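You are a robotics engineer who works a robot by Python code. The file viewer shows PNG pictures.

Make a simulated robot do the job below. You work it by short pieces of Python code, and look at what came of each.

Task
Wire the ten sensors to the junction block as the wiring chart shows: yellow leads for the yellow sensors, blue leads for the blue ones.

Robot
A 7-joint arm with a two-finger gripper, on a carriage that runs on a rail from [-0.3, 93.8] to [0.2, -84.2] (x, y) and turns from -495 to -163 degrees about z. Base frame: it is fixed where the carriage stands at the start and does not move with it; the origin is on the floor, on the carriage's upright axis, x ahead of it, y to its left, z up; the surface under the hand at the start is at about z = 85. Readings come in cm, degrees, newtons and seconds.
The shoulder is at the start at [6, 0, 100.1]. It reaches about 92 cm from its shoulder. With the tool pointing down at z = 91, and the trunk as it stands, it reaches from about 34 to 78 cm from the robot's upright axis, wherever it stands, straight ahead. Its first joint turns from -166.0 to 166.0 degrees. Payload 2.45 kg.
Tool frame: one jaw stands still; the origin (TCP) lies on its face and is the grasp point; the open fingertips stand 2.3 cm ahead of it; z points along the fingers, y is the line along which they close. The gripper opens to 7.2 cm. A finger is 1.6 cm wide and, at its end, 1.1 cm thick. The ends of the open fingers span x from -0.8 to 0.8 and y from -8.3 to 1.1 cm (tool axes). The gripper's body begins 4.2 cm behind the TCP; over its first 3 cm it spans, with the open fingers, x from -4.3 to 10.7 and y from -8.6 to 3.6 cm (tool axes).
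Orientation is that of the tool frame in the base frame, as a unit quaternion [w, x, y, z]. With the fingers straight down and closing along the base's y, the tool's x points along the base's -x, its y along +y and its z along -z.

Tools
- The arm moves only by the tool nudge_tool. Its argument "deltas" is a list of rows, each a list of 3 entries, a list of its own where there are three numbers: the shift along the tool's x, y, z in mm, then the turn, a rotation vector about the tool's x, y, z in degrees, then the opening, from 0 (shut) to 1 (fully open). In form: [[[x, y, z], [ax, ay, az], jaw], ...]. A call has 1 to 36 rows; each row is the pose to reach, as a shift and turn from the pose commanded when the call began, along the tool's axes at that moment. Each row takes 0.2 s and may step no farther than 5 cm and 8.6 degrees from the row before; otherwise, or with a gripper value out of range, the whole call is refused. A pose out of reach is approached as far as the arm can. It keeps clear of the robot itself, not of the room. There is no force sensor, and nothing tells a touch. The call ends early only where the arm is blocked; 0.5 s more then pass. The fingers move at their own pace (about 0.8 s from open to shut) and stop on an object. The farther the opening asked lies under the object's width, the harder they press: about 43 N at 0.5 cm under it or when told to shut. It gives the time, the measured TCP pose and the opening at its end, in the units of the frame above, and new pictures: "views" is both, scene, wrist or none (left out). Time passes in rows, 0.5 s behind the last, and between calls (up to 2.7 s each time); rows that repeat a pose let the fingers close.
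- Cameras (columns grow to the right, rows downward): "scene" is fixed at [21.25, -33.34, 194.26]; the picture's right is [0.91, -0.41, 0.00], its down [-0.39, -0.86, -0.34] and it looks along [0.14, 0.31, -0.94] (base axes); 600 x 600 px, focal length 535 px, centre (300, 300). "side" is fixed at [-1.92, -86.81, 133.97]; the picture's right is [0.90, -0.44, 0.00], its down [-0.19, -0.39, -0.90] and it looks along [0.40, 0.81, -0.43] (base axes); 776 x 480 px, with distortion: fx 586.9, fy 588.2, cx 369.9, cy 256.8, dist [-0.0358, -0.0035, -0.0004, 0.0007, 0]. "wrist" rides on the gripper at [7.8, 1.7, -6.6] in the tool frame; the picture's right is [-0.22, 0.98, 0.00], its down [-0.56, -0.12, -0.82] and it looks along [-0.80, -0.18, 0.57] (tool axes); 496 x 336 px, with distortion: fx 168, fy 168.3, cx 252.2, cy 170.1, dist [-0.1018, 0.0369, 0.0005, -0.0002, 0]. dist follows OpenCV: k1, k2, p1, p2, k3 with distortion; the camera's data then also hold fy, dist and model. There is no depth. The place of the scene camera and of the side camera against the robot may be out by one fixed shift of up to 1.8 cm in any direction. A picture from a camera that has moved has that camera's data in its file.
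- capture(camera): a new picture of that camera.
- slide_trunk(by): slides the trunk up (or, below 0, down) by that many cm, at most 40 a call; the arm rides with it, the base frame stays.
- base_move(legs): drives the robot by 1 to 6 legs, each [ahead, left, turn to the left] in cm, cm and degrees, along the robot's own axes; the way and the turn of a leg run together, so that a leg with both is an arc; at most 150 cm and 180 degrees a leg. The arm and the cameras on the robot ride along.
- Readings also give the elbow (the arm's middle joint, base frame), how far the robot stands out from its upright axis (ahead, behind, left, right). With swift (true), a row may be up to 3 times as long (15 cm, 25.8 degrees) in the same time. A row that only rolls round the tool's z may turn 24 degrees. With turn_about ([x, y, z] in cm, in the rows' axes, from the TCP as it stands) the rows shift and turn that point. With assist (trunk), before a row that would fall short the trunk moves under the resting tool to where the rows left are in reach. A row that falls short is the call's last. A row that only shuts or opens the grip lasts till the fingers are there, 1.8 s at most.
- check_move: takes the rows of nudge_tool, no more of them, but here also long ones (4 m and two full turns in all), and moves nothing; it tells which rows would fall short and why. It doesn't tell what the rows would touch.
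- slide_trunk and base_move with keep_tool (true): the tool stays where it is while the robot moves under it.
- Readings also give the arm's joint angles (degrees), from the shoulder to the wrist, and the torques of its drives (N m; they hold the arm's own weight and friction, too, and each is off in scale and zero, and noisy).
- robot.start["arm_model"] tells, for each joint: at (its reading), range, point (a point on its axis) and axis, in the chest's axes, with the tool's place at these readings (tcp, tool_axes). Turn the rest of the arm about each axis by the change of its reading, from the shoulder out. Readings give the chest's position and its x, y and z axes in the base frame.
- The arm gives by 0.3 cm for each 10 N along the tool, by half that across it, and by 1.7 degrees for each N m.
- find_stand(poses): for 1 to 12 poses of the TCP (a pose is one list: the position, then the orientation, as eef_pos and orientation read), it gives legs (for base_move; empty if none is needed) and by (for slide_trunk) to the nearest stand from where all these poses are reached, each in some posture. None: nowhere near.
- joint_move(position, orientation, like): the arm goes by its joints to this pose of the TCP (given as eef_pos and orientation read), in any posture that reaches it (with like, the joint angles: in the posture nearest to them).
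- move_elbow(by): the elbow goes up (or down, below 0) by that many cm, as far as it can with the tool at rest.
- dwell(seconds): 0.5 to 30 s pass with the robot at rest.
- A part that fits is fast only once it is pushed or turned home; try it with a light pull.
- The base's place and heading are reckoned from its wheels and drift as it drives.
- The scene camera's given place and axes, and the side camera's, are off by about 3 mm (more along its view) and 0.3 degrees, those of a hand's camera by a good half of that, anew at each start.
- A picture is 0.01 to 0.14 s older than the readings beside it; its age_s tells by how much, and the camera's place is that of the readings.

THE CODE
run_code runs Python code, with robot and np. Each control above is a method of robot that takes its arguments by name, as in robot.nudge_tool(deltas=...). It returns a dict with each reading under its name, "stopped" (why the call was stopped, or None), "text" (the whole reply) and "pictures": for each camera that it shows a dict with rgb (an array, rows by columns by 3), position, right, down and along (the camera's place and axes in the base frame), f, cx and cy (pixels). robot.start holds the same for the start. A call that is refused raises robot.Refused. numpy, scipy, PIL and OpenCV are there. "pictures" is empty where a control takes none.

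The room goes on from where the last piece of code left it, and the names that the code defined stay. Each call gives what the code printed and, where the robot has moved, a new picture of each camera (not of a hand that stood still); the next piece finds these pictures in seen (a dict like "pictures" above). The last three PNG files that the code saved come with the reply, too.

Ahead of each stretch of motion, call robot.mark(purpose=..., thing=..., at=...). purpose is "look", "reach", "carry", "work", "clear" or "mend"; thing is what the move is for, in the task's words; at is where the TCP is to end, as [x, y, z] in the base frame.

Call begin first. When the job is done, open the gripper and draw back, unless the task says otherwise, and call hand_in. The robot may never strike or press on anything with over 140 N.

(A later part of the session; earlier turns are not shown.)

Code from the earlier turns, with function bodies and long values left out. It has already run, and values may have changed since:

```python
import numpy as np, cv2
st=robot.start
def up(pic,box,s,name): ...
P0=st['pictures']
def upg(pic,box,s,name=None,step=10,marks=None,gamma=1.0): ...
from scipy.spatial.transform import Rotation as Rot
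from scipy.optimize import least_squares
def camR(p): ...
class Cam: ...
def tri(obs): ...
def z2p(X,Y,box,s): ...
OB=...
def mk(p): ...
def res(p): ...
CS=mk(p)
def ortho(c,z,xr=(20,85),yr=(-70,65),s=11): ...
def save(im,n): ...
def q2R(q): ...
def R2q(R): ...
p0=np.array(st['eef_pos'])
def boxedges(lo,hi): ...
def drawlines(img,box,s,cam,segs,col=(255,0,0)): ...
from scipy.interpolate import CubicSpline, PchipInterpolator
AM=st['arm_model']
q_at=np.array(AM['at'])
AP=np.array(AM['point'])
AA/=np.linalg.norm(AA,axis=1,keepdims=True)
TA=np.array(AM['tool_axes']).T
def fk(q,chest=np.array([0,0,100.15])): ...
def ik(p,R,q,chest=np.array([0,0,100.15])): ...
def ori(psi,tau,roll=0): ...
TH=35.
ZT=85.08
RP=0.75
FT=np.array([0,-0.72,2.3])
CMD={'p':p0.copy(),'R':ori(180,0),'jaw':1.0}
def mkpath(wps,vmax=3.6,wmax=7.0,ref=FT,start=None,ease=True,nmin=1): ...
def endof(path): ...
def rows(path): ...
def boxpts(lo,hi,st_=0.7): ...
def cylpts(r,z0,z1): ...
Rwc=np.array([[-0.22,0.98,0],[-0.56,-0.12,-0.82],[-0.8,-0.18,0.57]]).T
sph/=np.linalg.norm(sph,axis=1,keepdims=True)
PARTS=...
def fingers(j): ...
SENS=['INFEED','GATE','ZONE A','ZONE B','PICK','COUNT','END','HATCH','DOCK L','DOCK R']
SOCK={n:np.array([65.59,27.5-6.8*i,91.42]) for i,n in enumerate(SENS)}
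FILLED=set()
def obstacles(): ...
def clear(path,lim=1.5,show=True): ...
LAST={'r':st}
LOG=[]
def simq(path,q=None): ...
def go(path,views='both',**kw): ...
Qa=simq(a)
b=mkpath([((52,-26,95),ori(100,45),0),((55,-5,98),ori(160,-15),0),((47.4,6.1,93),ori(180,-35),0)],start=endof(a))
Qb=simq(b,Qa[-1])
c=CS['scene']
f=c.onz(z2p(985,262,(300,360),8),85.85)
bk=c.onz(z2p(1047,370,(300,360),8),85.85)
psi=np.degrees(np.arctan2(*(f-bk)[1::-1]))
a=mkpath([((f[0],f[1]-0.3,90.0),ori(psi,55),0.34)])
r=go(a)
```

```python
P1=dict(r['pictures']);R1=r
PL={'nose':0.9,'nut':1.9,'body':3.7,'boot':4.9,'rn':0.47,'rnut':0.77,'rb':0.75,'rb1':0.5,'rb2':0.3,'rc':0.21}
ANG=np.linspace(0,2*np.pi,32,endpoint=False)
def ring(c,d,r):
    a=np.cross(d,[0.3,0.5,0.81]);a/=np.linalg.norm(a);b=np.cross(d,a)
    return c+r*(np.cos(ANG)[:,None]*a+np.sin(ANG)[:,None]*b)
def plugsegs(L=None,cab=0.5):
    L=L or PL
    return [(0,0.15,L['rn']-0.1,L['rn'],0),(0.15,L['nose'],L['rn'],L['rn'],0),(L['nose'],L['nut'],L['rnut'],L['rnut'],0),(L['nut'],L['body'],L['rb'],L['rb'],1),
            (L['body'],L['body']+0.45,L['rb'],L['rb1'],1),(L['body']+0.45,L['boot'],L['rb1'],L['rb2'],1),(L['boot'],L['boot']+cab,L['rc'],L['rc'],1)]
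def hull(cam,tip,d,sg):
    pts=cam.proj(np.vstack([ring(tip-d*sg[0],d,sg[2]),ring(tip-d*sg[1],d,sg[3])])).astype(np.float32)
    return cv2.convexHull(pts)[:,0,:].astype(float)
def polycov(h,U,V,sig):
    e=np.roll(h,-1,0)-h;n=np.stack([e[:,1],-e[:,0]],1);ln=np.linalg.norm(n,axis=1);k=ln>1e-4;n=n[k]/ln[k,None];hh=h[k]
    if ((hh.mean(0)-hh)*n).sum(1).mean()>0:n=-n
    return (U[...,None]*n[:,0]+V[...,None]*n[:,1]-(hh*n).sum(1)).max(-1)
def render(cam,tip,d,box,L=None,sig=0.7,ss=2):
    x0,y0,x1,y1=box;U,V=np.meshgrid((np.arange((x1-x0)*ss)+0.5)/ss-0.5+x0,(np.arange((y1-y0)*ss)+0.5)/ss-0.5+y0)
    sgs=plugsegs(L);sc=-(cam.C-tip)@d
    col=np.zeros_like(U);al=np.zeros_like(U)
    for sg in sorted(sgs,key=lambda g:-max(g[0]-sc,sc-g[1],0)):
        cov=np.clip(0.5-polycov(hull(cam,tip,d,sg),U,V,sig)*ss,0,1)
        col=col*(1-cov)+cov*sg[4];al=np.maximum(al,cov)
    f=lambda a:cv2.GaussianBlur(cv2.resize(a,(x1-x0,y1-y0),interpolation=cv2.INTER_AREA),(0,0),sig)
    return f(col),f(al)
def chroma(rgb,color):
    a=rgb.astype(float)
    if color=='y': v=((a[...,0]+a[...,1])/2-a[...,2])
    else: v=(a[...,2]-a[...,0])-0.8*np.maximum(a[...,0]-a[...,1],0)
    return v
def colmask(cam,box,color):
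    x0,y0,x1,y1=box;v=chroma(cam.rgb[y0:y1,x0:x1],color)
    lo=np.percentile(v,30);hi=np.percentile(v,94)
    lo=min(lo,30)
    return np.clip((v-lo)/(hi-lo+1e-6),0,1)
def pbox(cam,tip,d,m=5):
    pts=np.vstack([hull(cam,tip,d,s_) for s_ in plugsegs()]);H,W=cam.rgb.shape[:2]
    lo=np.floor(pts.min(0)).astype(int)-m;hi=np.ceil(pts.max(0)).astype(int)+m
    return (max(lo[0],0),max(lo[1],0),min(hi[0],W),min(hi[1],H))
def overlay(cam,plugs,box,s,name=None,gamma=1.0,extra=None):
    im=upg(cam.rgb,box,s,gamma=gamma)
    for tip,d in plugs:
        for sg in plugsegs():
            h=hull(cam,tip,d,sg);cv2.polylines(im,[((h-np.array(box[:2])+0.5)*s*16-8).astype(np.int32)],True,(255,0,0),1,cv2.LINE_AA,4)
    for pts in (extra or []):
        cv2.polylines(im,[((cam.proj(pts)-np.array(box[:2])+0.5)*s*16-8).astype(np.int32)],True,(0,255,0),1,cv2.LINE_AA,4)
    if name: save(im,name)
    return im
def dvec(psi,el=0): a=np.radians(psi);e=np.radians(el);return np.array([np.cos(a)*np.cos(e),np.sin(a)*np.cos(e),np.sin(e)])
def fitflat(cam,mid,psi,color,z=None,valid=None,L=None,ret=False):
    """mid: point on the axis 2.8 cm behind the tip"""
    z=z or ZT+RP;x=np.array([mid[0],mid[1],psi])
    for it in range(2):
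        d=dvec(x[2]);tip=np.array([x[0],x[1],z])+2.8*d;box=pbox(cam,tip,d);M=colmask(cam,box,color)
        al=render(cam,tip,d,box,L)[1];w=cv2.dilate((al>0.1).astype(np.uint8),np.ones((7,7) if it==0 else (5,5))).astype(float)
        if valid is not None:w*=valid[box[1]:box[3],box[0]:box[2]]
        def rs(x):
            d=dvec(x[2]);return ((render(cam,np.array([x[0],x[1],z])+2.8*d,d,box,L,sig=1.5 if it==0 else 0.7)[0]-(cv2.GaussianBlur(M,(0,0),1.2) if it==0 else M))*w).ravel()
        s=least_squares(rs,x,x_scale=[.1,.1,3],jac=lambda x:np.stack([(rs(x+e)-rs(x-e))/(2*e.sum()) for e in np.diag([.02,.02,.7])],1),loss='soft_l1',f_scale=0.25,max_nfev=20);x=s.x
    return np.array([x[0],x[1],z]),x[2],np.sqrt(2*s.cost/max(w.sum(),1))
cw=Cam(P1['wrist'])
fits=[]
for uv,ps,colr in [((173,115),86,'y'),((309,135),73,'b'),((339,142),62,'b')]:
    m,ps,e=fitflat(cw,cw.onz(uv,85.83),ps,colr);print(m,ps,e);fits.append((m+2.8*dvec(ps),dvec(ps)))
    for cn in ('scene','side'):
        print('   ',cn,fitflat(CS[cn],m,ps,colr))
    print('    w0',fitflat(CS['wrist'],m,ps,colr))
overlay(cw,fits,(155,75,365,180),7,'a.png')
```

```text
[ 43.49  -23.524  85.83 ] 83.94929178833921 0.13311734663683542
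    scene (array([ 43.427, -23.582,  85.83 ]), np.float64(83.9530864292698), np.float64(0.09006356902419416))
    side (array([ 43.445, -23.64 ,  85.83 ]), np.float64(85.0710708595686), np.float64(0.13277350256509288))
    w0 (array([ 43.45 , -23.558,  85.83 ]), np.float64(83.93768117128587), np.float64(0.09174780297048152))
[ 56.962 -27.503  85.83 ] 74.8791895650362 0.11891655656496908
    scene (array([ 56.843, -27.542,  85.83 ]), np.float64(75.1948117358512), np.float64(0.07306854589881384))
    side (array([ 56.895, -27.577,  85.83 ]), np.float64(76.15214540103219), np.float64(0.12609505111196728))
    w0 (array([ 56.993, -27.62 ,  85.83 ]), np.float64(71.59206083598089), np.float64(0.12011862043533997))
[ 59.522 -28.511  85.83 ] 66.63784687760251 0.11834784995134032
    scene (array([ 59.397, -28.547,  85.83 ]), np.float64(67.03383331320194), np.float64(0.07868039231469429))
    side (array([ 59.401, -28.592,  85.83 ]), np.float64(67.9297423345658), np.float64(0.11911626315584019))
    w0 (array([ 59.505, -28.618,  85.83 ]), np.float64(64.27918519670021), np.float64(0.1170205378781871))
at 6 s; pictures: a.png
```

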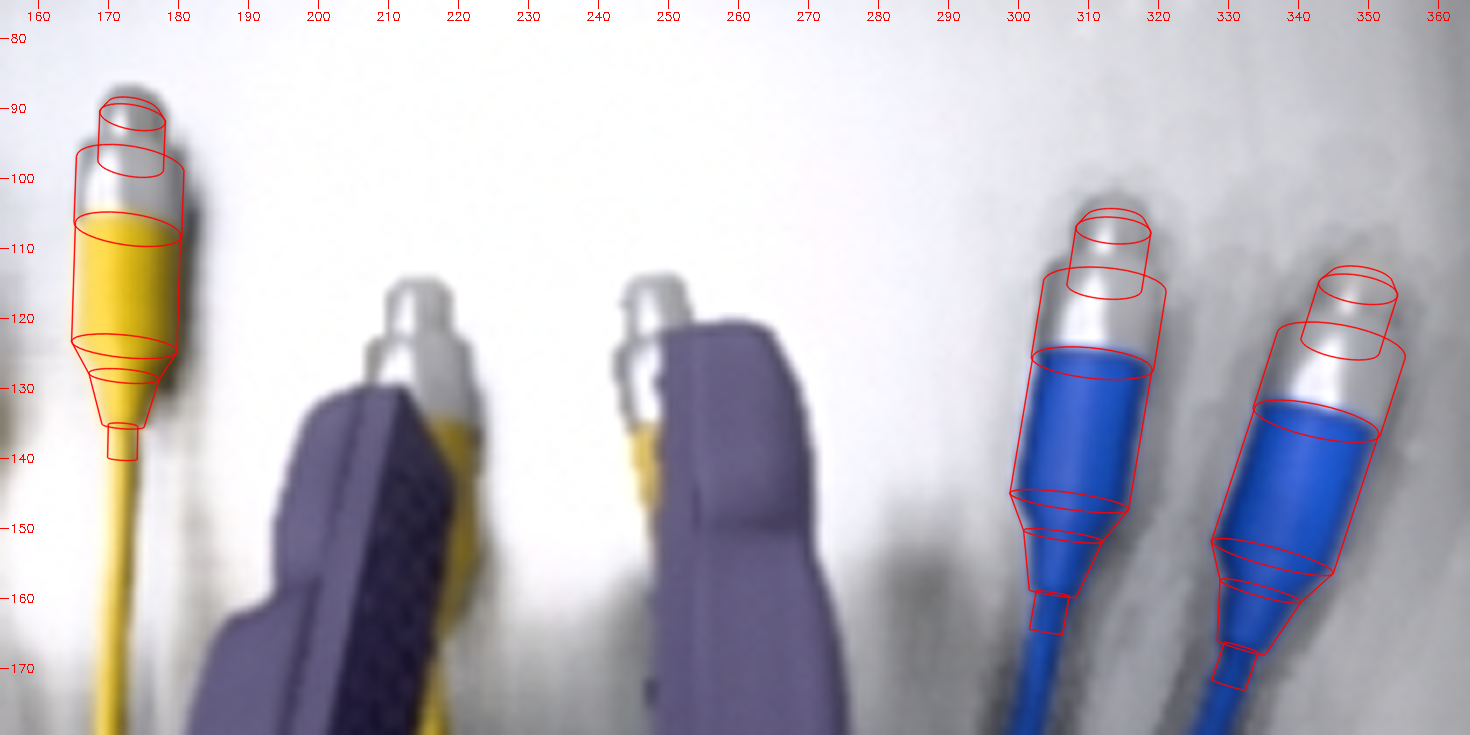

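```python
PL.update(nose=1.0,nut=2.1,body=3.9,boot=5.1,rn=0.46,rnut=0.74,rb=0.73);RP=0.74
init={'RY2a':((43.5,-23.4),84,'y'),'RB1a':((56.9,-27.4),75,'b'),'RB1b':((59.5,-28.4),67,'b'),'RY2b':((39,-24.3),96,'y'),'RY3a':((37.5,-20.3),74,'y'),'RY3b':((34.1,-20.2),74,'y'),'RB2a':((30.9,-27.7),85,'b'),'RB2b':((27.4,-28.4),77,'b'),'RY1a':((51.85,-27.6),92,'y'),'RY1b':((48,-27.2),87,'y')}
PO={};PLUG={}
for n,(xy,ps,colr) in init.items():
    m,ps,e=fitflat(CS['scene'],xy,ps,colr);PLUG[n]=(m,ps,colr);PO[n]={'scene':CS['scene'].proj(m)}
    ms,pss,es=fitflat(CS['side'],m,ps,colr);PO[n]['side']=CS['side'].proj(ms)
    print(n,m,round(ps,1),'side',(ms-m)[:2],end=' ')
    if not n.startswith('RY1'):
        mw,pw,ew=fitflat(cw,m,ps,colr);PO[n]['w1']=cw.proj(mw);print('w1',(mw-m)[:2],round(pw,1),round(ew,2),end='')
    if n in('RY2a','RY1a','RY1b'):
        mw,pw,ew=fitflat(CS['wrist'],m,ps,colr);PO[n]['wrist']=CS['wrist'].proj(mw);print(' w0',(mw-m)[:2],end='')
    print()
pn=list(PO)
def sockgrid(g):
    d={}
    for i in range(10):
        v=np.array([(3 if i<5 else -3)*g[8]/6,(2-i%5)*g[9]]);c_,s_=np.cos(g[3]),np.sin(g[3])
        d[str(i+1)]=np.array([g[0]+c_*v[0]-s_*v[1],g[1]+s_*v[0]+c_*v[1],g[2]])
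    for i,n in enumerate(SENS): t=(4.5-i)*g[10];d[n]=np.array([g[4]-np.sin(g[7])*t,g[5]+np.cos(g[7])*t,g[6]])
    return d
G0=np.array([44.38,-3.1,88.84,0,65.59,-3.1,91.42,0,6,4.6,6.8])
def mk2(p):
    cs=mk(p);cw0=Cam(P0['wrist']);cw1=Cam(P1['wrist'])
    cs['wrist']=Cam(P0['wrist'],cw0.R@p[15:18]+p[21:24],p[18:21]+p[24:27]);cs['w1']=Cam(P1['wrist'],cw1.R@p[15:18]+p[27:30],p[18:21]+p[30:33])
    return cs
def res2(p):
    cs=mk2(p);S=sockgrid(p[33:44]);z=p[44];xy=p[45:].reshape(-1,2);r=[]
    for c in OB:
        for n in OB[c]:
            if n in S:r+=list((cs[c].proj(S[n])-OB[c][n])/0.3)
    for i,n in enumerate(pn):
        for c in PO[n]: r+=list((cs[c].proj(np.r_[xy[i],z])-PO[n][c])/(0.5 if c=='w1' else 0.3))
    d=np.radians(0.3)
    r+=list(p[:3]/1.0)+list(p[3:6]/0.3)+list(p[6:9]/d)+list(p[9:12]/0.3)+list(p[12:15]/d)+list(p[15:18]/0.17)+list(p[18:21]/(0.6*d))
    r+=list(p[21:24]/0.06)+list(p[24:27]/np.radians(0.07))+list(p[27:30]/0.06)+list(p[30:33]/np.radians(0.07))
    return np.array(r)
s=least_squares(res2,np.r_[np.zeros(33),G0,85.83,np.array([PLUG[n][0][:2] for n in pn]).ravel()]);p=s.x
sg=np.sqrt(np.diag(np.linalg.inv(s.jac.T@s.jac)))
print('cost',s.cost,'shift',p[:3],'wrist',p[15:18],np.degrees(p[18:21]),'\ngrid',p[33:44],sg[33:44],'\nz',p[44],sg[44])
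for i,n in enumerate(pn):print(n,p[45+2*i:47+2*i])
```

```text
RY2a [ 43.45  -23.381  85.82 ] 83.9 side [ 0.009 -0.039] w1 [0.052 0.066] 84.0 0.12 w0 [0.012 0.008]
RB1a [ 56.9   -27.342  85.82 ] 75.2 side [ 0.046 -0.022] w1 [0.118 0.039] 74.9 0.11
RB1b [ 59.48 -28.36  85.82] 67.0 side [ 0.02  -0.003] w1 [0.131 0.039] 66.6 0.11
RY2b [ 38.984 -24.214  85.82 ] 93.4 side [ 0.026 -0.046] w1 [0.044 0.039] 93.1 0.16
RY3a [ 37.408 -20.386  85.82 ] 74.3 side [-0.    -0.107] w1 [-0.035  0.076] 73.8 0.14
RY3b [ 34.071 -20.139  85.82 ] 74.6 side [ 0.022 -0.071] w1 [0.118 0.041] 71.6 0.13
RB2a [ 30.799 -27.716  85.82 ] 84.5 side [ 0.061 -0.082] w1 [-0.136 -0.029] 86.4 0.14
RB2b [ 27.303 -28.617  85.82 ] 75.5 side [ 0.071 -0.101] w1 [0.068 0.041] 72.2 0.15
RY1a [ 51.773 -27.608  85.82 ] 95.5 side [0.035 0.035]  w0 [0.081 0.006]
RY1b [ 47.977 -27.098  85.82 ] 86.1 side [-0.001 -0.041]  w0 [0.052 0.004]
cost 17.713876848438666 shift [ 0.139 -0.553 -1.088] wrist [0.006 0.081 0.022] [ 0.027 -0.085 -0.057] 
grid [44.425 -3.14  88.896  0.003 65.631 -3.125 91.459  0.001  5.964  4.605  6.806] [0.106 0.125 0.169 0.003 0.169 0.14  0.169 0.002 0.034 0.022 0.032] 
z 85.87256763732766 0.17335397656381182
RY2a [ 43.518 -23.42 ]
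RB1a [ 56.985 -27.379]
RB1b [ 59.555 -28.384]
RY2b [ 39.067 -24.265]
RY3a [ 37.47  -20.451]
RY3b [ 34.171 -20.197]
RB2a [ 30.878 -27.803]
RB2b [ 27.43  -28.679]
RY1a [ 51.863 -27.616]
RY1b [ 48.058 -27.131]
at 6 s; pictures: none, as the robot has not moved
```

```python
a_=upg(P0['wrist'],(110,130,180,225),10,gamma=0.5,step=5);b_=upg(P1['wrist'],(180,115,280,210),10,gamma=0.5,step=5)
save(np.hstack([a_,b_]),'a.png')
for rr,pp in ((st,P0),(R1,P1)):
    Rm=q2R(rr['orientation']);c=Cam(pp['wrist']);print(Rm.T@(c.C-np.array(rr['eef_pos'])),'\n',Rm.T@c.R)
```

```text
[ 7.793  1.61  -6.664] 
 [[-0.218 -0.559 -0.8  ]
 [ 0.976 -0.126 -0.178]
 [-0.001 -0.82   0.573]]
[ 7.692  1.649 -6.606] 
 [[-0.219 -0.56  -0.799]
 [ 0.976 -0.126 -0.178]
 [-0.001 -0.819  0.574]]
at 6 s; pictures: a.png
```

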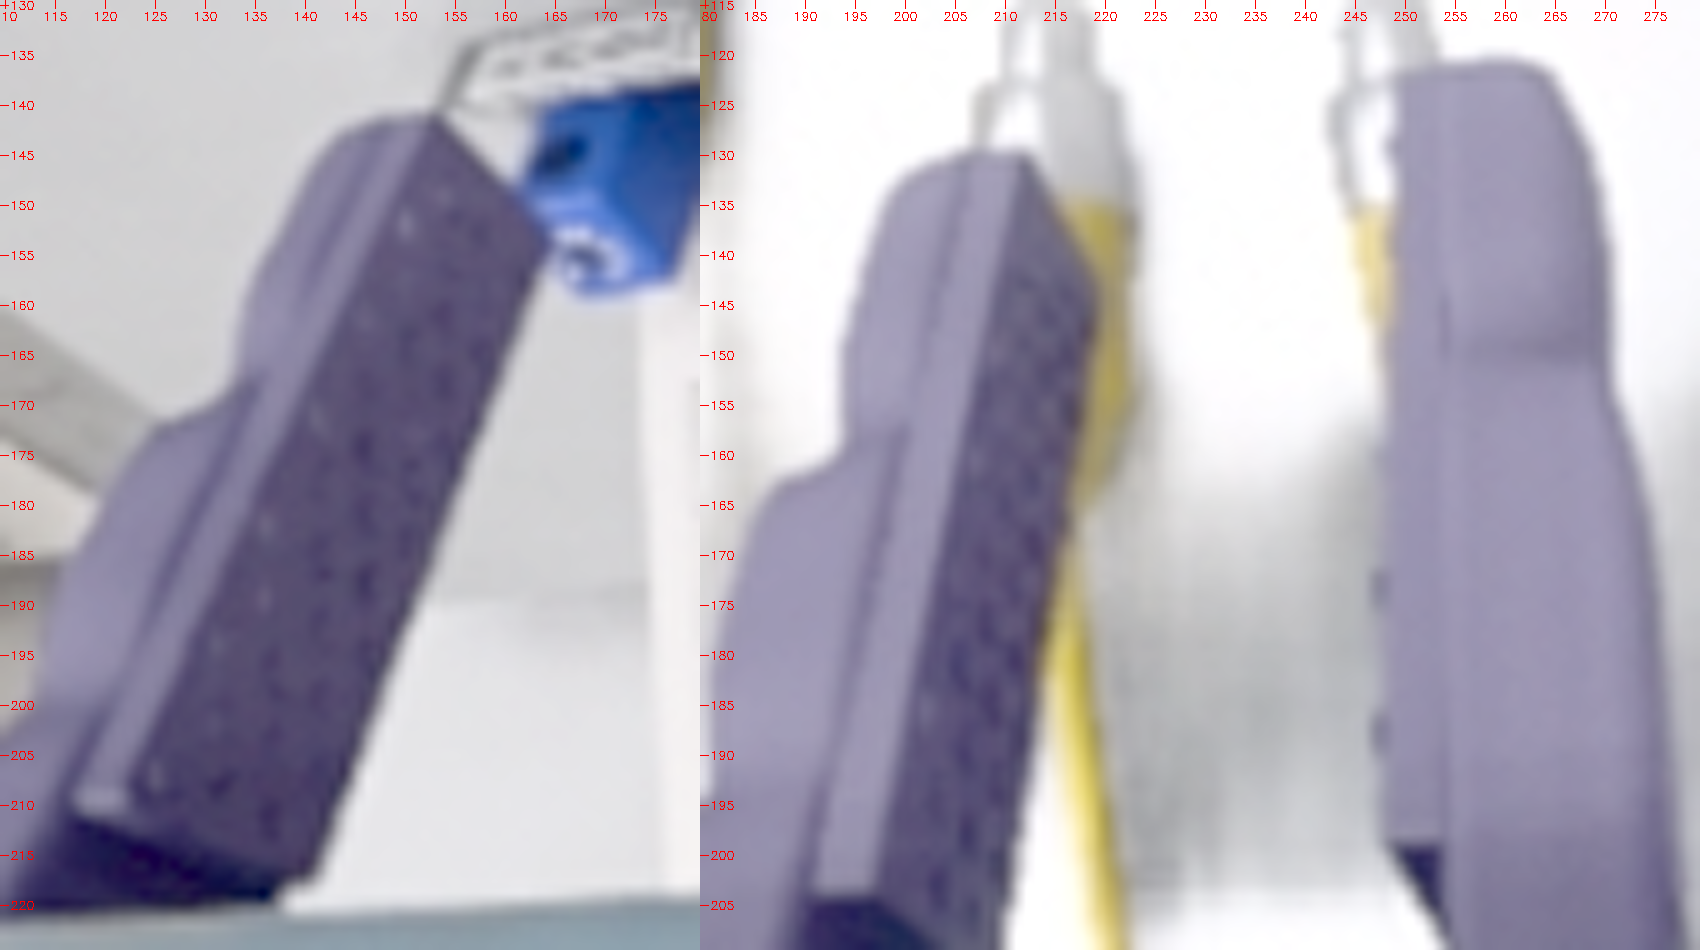

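```python
Rwc0=np.array([[-0.2183,-0.5595,-0.7995],[0.976,-0.126,-0.178],[-0.001,-0.8193,0.5735]]);u_,_,v_=np.linalg.svd(Rwc0);Rwc0=u_@v_
Cw0=np.array([7.76,1.65,-6.62])
def tcam(dy=0,dC=np.zeros(3),dr=np.zeros(3)): return Cam(P1['wrist'],R=Rwc0,C=Cw0+dC+np.array([0,dy,0]),dr=dr)
for nm,a_,b_,c_ in [('A',(153.3,140.8),(212,129.5),(249,121.7)),('B',(164.7,153.5),(219.5,144),None),('C',(122,210.8),(197,204),(247.8,198.7)),('D',(141.5,217.5),(209.7,212),None)]:
    o=[(tcam(7.22),a_),(tcam(2.49),b_)];x=tri(o);print(nm,x,[c.proj(x)-u for c,u in o])
    if c_:
        o.append((tcam(0),c_));x=tri(o);print('   3:',x,[c.proj(x)-u for c,u in o])
```

```text
A [ 0.916 -0.125  2.024] [array([0.067, 0.225]), array([-0.054, -0.252])]
   3: [ 1.003 -0.042  1.935] [array([-0.191,  0.087]), array([ 0.386, -0.547]), array([-0.231,  0.481])]
B [-0.5   -0.128  1.98 ] [array([0.01 , 0.042]), array([-0.009, -0.046])]
C [ 0.93  -0.119 -3.367] [array([ 0.004, -0.315]), array([0.021, 0.36 ])]
   3: [ 1.004 -0.049 -3.385] [array([-0.249, -0.584]), array([ 0.531, -0.016]), array([-0.246,  0.735])]
D [-0.516 -0.12  -3.243] [array([ 0.011, -0.414]), array([0.023, 0.463])]
at 6 s; pictures: none, as the robot has not moved
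```

```python
FOB=[(7.22,1,0,(153.3,140.8)),(2.49,1,0,(212,129.5)),(0,1,0,(249,121.7)),(7.22,-1,0,(164.7,153.5)),(2.49,-1,0,(219.5,144)),(7.22,1,1,(122,210.8)),(2.49,1,1,(197,204)),(0,1,1,(247.8,198.7)),(7.22,-1,1,(141.5,217.5)),(2.49,-1,1,(209.7,212))]
def fres(dc,dr,f):
    c=tcam(0,Rwc0@dc,dr);r=[]
    for g,sx,k,uv in FOB: r+=list((c.proj(np.array([sx*f[0],-g+(f[3] if g>0 else -f[3]),f[1+k]]))-uv)/0.6)
    return r+[(f[1]-2.25)/0.07,f[3]/0.04]
def res3(p):
    cs=mk2(p[:-4]);r=list(res2(p[:-4]))
    # widen prior along view
    r+=fres(p[15:18],p[18:21],p[-4:])
    r+=list((cs['side'].proj(np.array([46.43,-7.14-7.22-0.55,112.17-2.3]))-np.array([445.5,144.3]))/0.8)
    r+=list((cs['side'].proj(np.array([46.43,-7.14+0.55,112.17-2.3]))-np.array([417,132.3]))/0.8)
    return np.array(r)
s=least_squares(res3,np.r_[p,0.72,2.2,-3.2,0]);p3=s.x
sg=np.sqrt(np.diag(np.linalg.inv(s.jac.T@s.jac)))
print('cost',s.cost,'shift',p3[:3],'wrist',p3[15:18],sg[15:18],np.degrees(p3[18:21]),'\ngrid',p3[33:44],sg[33:44],'\nz',p3[44],sg[44],'fing',p3[-4:])
for i,n in enumerate(pn):print(n,p3[45+2*i:47+2*i])
print(res3(p3)[-26:])
```

```text
cost 29.15401899800862 shift [ 0.159 -0.472 -1.244] wrist [ 0.15  -0.035  0.229] [0.023 0.056 0.059] [ 0.028 -0.063  0.002] 
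grid [44.552 -2.993 88.661  0.003 65.786 -2.983 91.225  0.     5.971  4.61   6.816] [0.058 0.069 0.08  0.003 0.091 0.086 0.084 0.002 0.029 0.017 0.023] 
z 85.62829335115126 0.0852434098981777 fing [ 0.715  2.206 -3.14  -0.04 ]
RY2a [ 43.635 -23.291]
RB1a [ 57.114 -27.265]
RB1b [ 59.687 -28.273]
RY2b [ 39.177 -24.134]
RY3a [ 37.581 -20.314]
RY3b [ 34.278 -20.058]
RB2a [ 30.976 -27.67 ]
RB2b [ 27.524 -28.545]
RY1a [ 51.988 -27.495]
RY1b [ 48.179 -27.007]
[ 0.277  0.343 -0.219 -0.445 -0.213  1.054  0.64  -0.522  0.153 -0.664  1.    -2.081  0.108 -1.094 -0.033 -0.024 -0.683  0.916 -0.646  2.594 -0.629 -0.995
 -0.453 -0.261 -0.123 -0.347]
at 6 s; pictures: none, as the robot has not moved
```

```python
CAL={'dc':p3[15:18].copy(),'dr':p3[18:21].copy()};cs3=mk2(p3[:-4]);CS['scene']=cs3['scene'];CS['side']=cs3['side']
SOCK.update(sockgrid(p3[33:44]));ZT=84.9
def fixedcam(name,pic):
    return Cam(pic,R=CS[name].R,C=CS[name].C)
def toolpose(r):
    pic=r['pictures'].get('wrist');Rm=q2R(r['orientation']);pm=np.array(r['eef_pos'])
    if pic is not None:
        Rm=camR(pic)@Rwc0.T;pm=(pm+np.array(pic['position'])-Rm@Cw0)/2
    return pm,Rm
def wcam(r):
    pm,Rm=toolpose(r);return Cam(r['pictures']['wrist'],R=Rm@Rwc0,C=pm+Rm@(Cw0+Rwc0@CAL['dc']),dr=CAL['dr'])
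cw=wcam(R1);mid=np.array([51.99,-27.5,ZT+RP]);ps=95.
overlay(cw,[(mid+2.8*dvec(ps),dvec(ps))],(200,100,290,220),8,'a.png')
SG=2.4
def grasp_pt(mid,ps,side=0.0,clr=0.15,th=TH):
    R=ori(ps,90-th);g=mid+(2.8-SG)*dvec(ps)+R[:,1]*side;g[2]=ZT+clr+0.8*np.cos(np.radians(th));return g,R
g,Rg=grasp_pt(mid,ps,0.25)
robot.mark(purpose='reach',thing='yellow lead, first plug',at=[float(v) for v in g-Rg@FT])
a=mkpath([(g+np.array([0,0,1.5]),Rg,0.34),(g,Rg,0.34)],vmax=2.0);clear(a,0.5)
r=go(a);R2=r;cw=wcam(r)
overlay(cw,[(mid+2.8*dvec(ps),dvec(ps))],(170,70,300,220),7,'b.png')
```

```text
rows 4 near: {('fing', 'table'): (0.15, 3)}
t 7.7 pos [ 53.19 -29.03  86.97] err [ 0.104 -0.136 -0.055] rot [-0.02  0.02  0.22] gap 2.47 q [35.5, 53.1, -14.1, 63.2, -14.5, 144.9, -23.1] tq [-0.46, -24.19, -2.68, -6.04, 0.49, 0.41, 0.49] chest 86.17
at 8 s; pictures: scene, wrist, side, a.png, b.png
```

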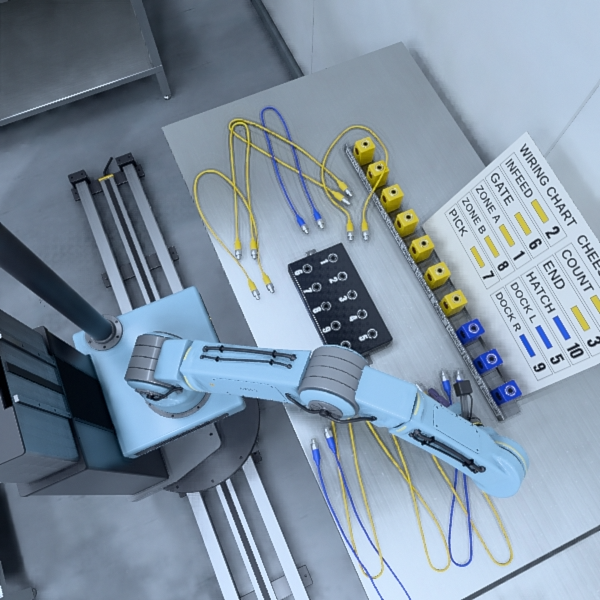

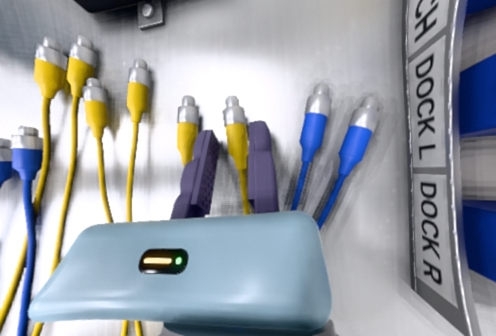

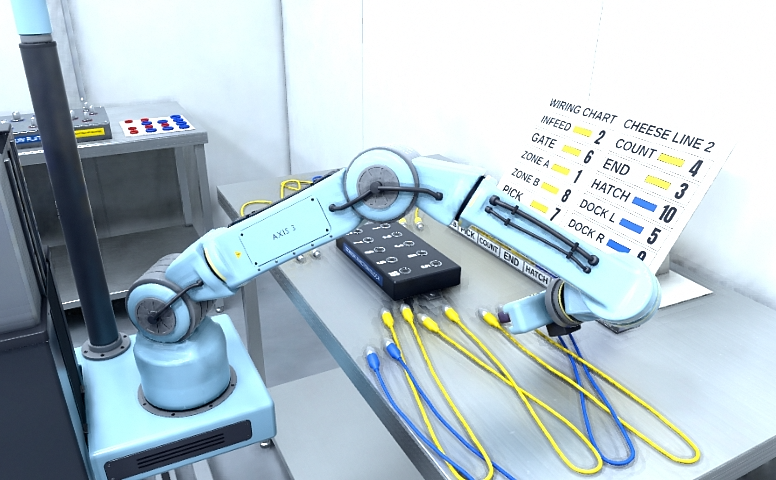

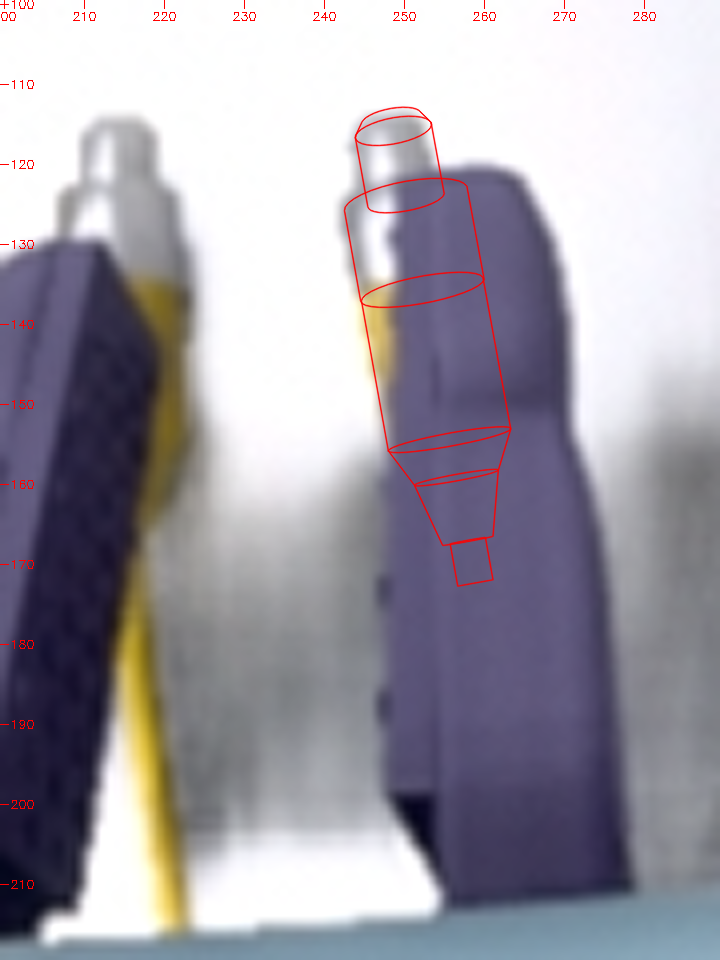

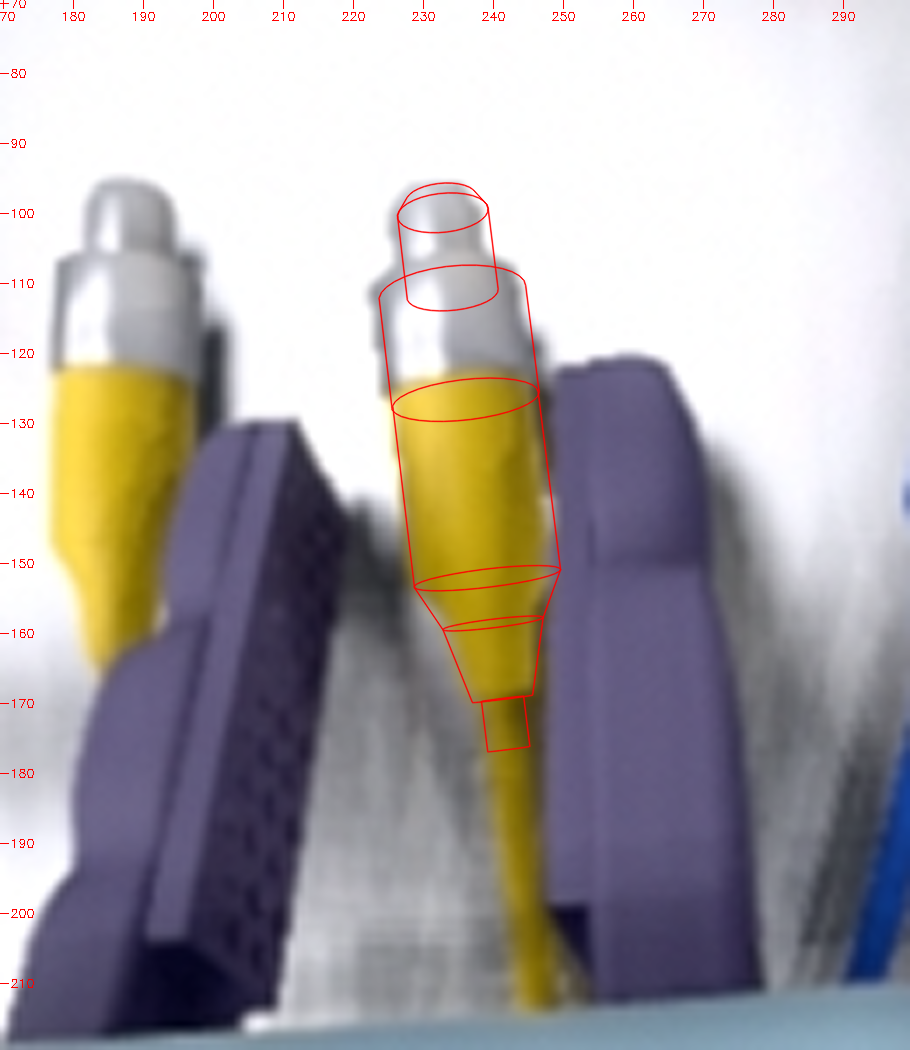

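```python
CMD['p']=CMD['p']+np.array([0.08,-0.10,0.0])
m,ps,e=fitflat(cw,mid,95,'y');pm,Rm=toolpose(R2);print(m,ps,e,'in tool',Rm.T@(m-pm),Rm.T@dvec(ps))
for n in ('RY2a','RB1a','RY1b','RY2b','RY3a'):
    i=pn.index(n);m0=np.r_[p3[45+2*i:47+2*i],ZT+RP];print(n,(fitflat(cw,m0,PLUG[n][1],PLUG[n][2])[0]-m0))
dy=(Rm.T@(m-pm))[1]+0.70
print(dy)
pc=CMD['p']+CMD['R'][:,1]*dy
r=go([(pc,CMD['R'],0.2),(pc,CMD['R'],0.0),(pc,CMD['R'],0.0)]);R3=r;cw=wcam(r)
m,ps,e=fitflat(cw,m,95,'y');pm,Rm=toolpose(r);print(m,ps,e,'in tool',Rm.T@(m-pm),Rm.T@dvec(ps))
overlay(cw,[(m+2.8*dvec(ps),dvec(ps))],(190,80,290,220),7,'b.png')
```

```text
[ 51.931 -27.449  85.64 ] 96.14494863816878 0.11878904475748699 in tool [-0.217 -1.078  2.164] [ 0.573 -0.019  0.819]
RY2a [-0.102  0.077  0.   ]
RB1a [0.002 0.068 0.   ]
RY1b [-0.114  0.14   0.   ]
RY2b [-0.148  0.088  0.   ]
RY3a [-0.275  0.179  0.   ]
-0.3784295713233763
t 8.5 pos [ 52.89 -28.98  86.96] err [ 0.101  0.047 -0.065] rot [-0.02  0.1   0.08] gap 1.33 q [35.6, 52.7, -14.2, 64.0, -14.4, 144.5, -23.3] tq [0.26, -23.96, -2.58, -6.8, 0.33, 0.51, 0.45] chest 86.17 
[ 51.839 -27.338  85.64 ] 95.09364941585658 0.19287802780049362 in tool [-0.147 -0.842  2.206] [ 0.573 -0.     0.819]
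at 9 s; pictures: scene, wrist, side, b.png
```

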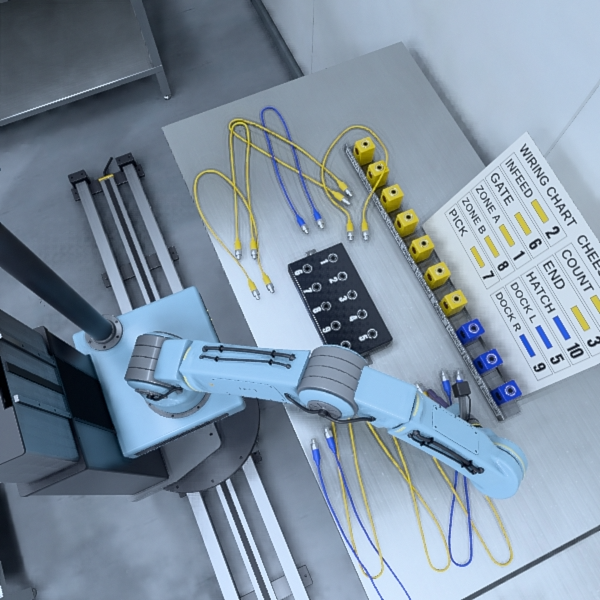

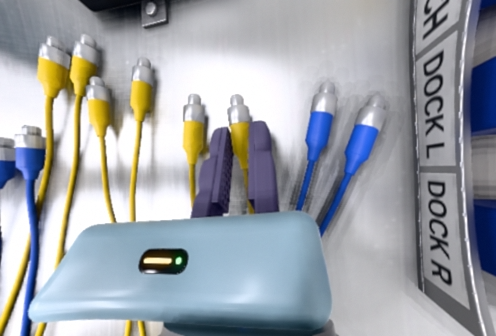

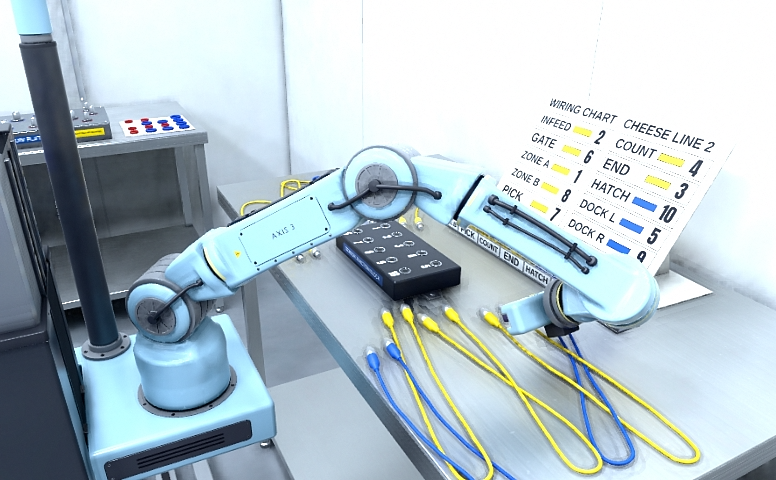

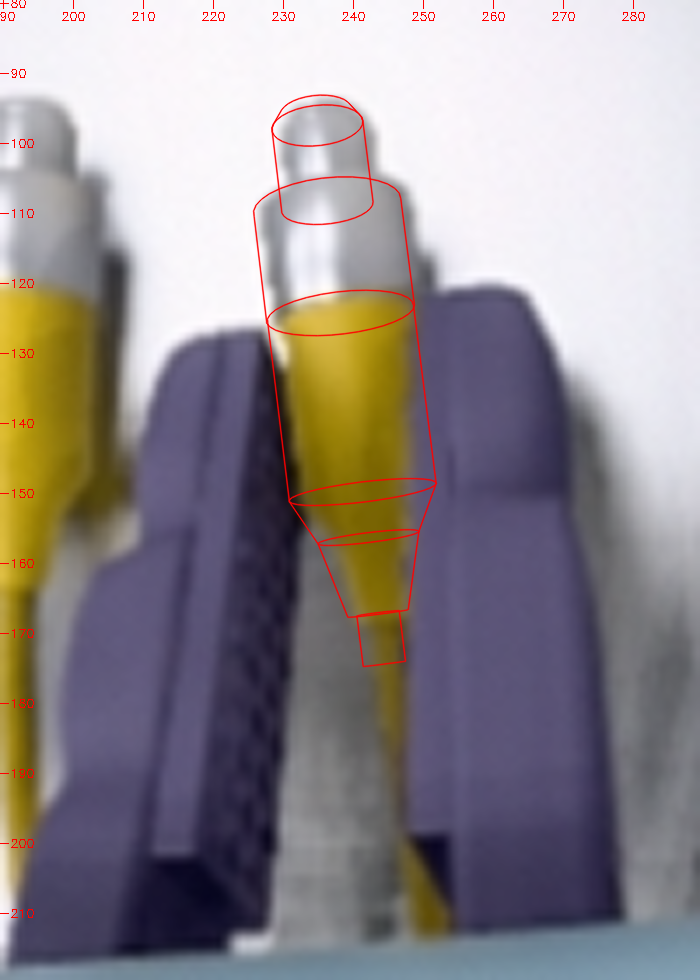

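```python
D0=np.array([np.sin(np.radians(TH)),0,np.cos(np.radians(TH))])
TIP=np.array([-0.13,-0.70,2.13])+2.8*D0;print(TIP)
tip0=CMD['p']+CMD['R']@TIP;S=SOCK['1'];Ri=ori(155,-TH)
a=mkpath([(tip0+np.array([0.2,1,3.5]),ori(96,50),0),((55.5,-14,91.5),ori(112,20),0),((55.5,-1,92),ori(138,-15),0),((52,5,92),ori(152,-31),0),(S+np.array([0,0,2.2]),Ri,0)],ref=TIP)
clear(a);print(simq(a)[::4]);print(robot.check_move(deltas=rows(a))['text'])
robot.mark(purpose='carry',thing='yellow lead, plug to port 1',at=[float(v) for v in S-np.array([0,0,1.0])-Ri@TIP])
r=go(a);R4=r;cw=wcam(r);pm,Rm=toolpose(r)
def circ(c,rad): return c+rad*np.stack([np.cos(np.linspace(0,2*np.pi,40)),np.sin(np.linspace(0,2*np.pi,40)),np.zeros(40)],1)
ex=[circ(SOCK[n],0.9) for n in SOCK]
overlay(cw,[(pm+Rm@TIP,Rm@D0)],(120,20,320,190),7,'a.png',extra=ex)
cs_=fixedcam('side',r['pictures']['side']);u=cs_.proj(pm+Rm@TIP).astype(int)
overlay(cs_,[(pm+Rm@TIP,Rm@D0)],(u[0]-45,u[1]-60,u[0]+45,u[1]+35),10,'b.png',extra=ex)
```

```text
[ 1.476 -0.7    4.424]
rows 20 near: {('fing', 'table'): (0.97, 0)}
[[ 35.283  51.784 -14.334  63.838 -14.877 144.763 -22.878]
 [ 19.748  42.26  -23.798  66.448 -11.476 129.767 -13.562]
 [ -2.351  32.12  -31.516  78.31   -7.944 101.055   0.467]
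 [-23.694  22.371 -34.471  92.536 -12.682  72.548  15.395]
 [-47.917  11.094 -38.818 111.735 -30.458  44.475  41.611]]
every row is in reach
t 12.9 pos [46.62  7.48 95.29] err [ 0.015  0.05  -0.041] rot [0.12 0.07 0.1 ] gap 1.33 q [-52.5, 2.2, -32.6, 125.2, -53.0, 40.1, 66.5] tq [0.26, -7.35, -1.41, -7.69, -0.44, -0.41, 0.16] chest 86.17 
Traceback (most recent call last):
  File "code17", line 12, in <module>
    cs_=fixedcam('side',r['pictures']['side']);u=cs_.proj(pm+Rm@TIP).astype(int)
                        ~~~~~~~~~~~~~^^^^^^^^
KeyError: 'side'
at 13 s; pictures: scene, wrist, side, a.png
```

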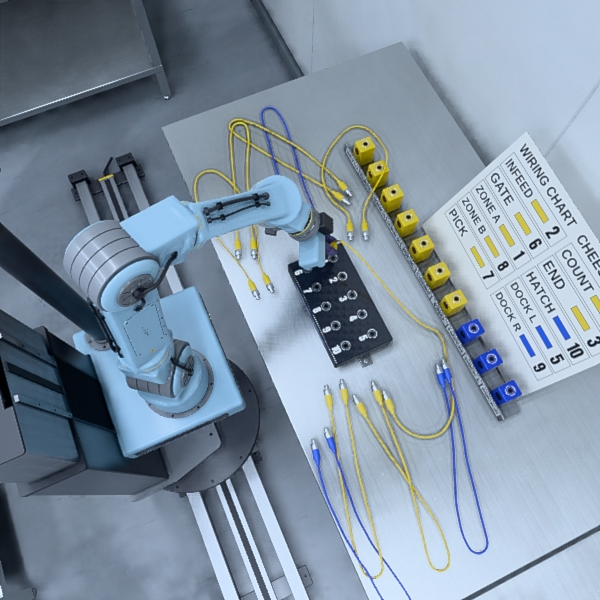

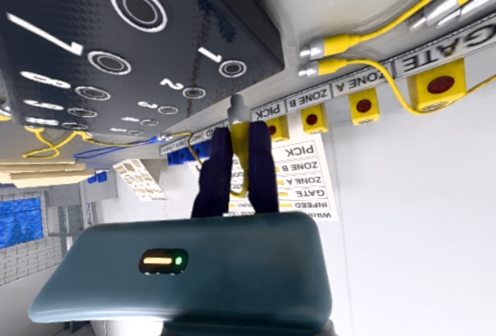

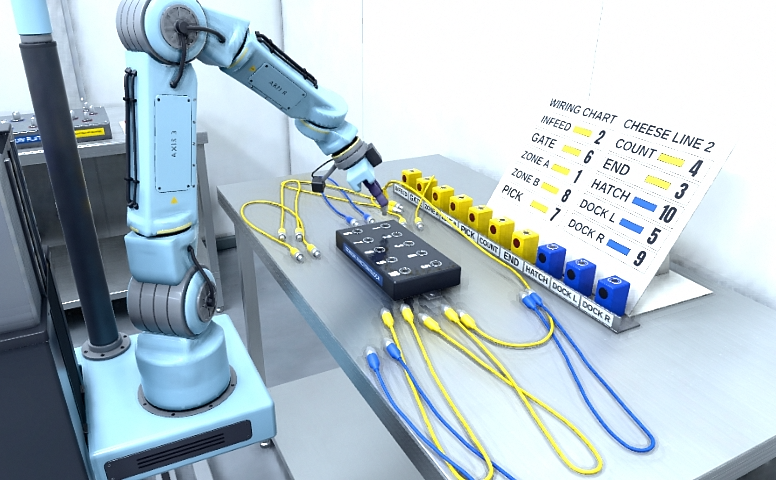

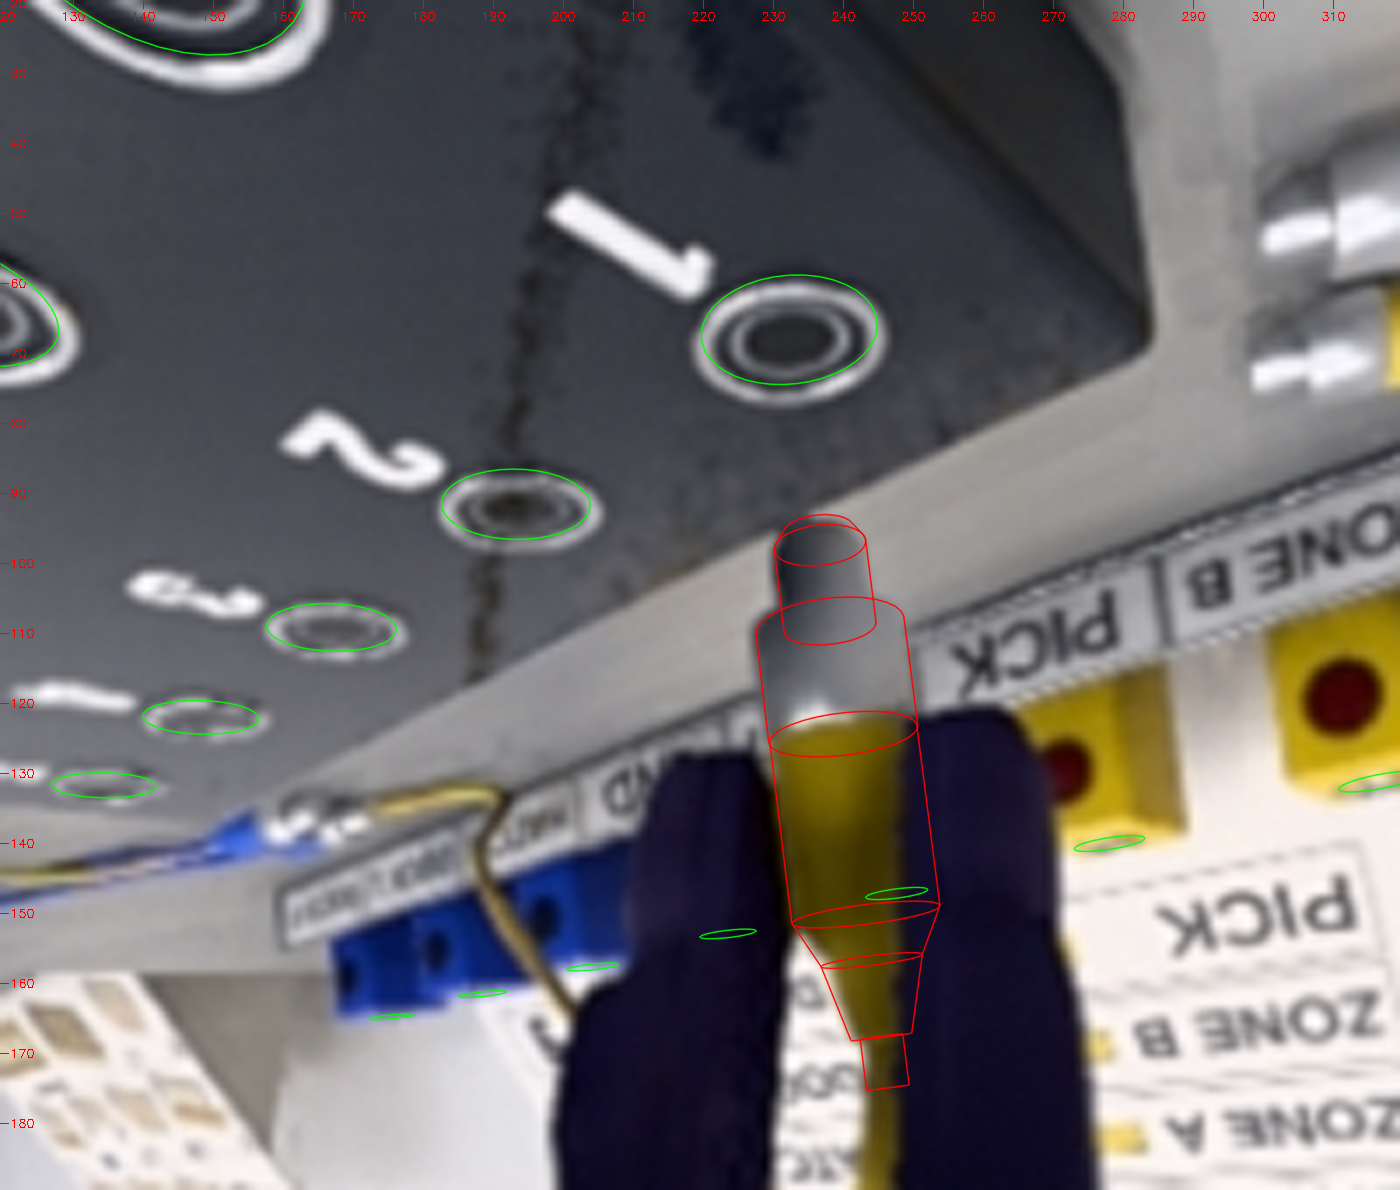

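```python
SEEN4=dict(seen)
cs_=fixedcam('side',seen['side']);u=cs_.proj(pm+Rm@TIP).astype(int)
overlay(cs_,[(pm+Rm@TIP,Rm@D0)],(u[0]-45,u[1]-60,u[0]+45,u[1]+35),10,'b.png',extra=ex)
save(ortho(cw,SOCK['1'][2],xr=(38,52),yr=(-8,10),s=60),'a.png')
save(ortho(fixedcam('scene',seen['scene']),85.6),'c.png')
```

```text
at 13 s; pictures: b.png, a.png, c.png
```

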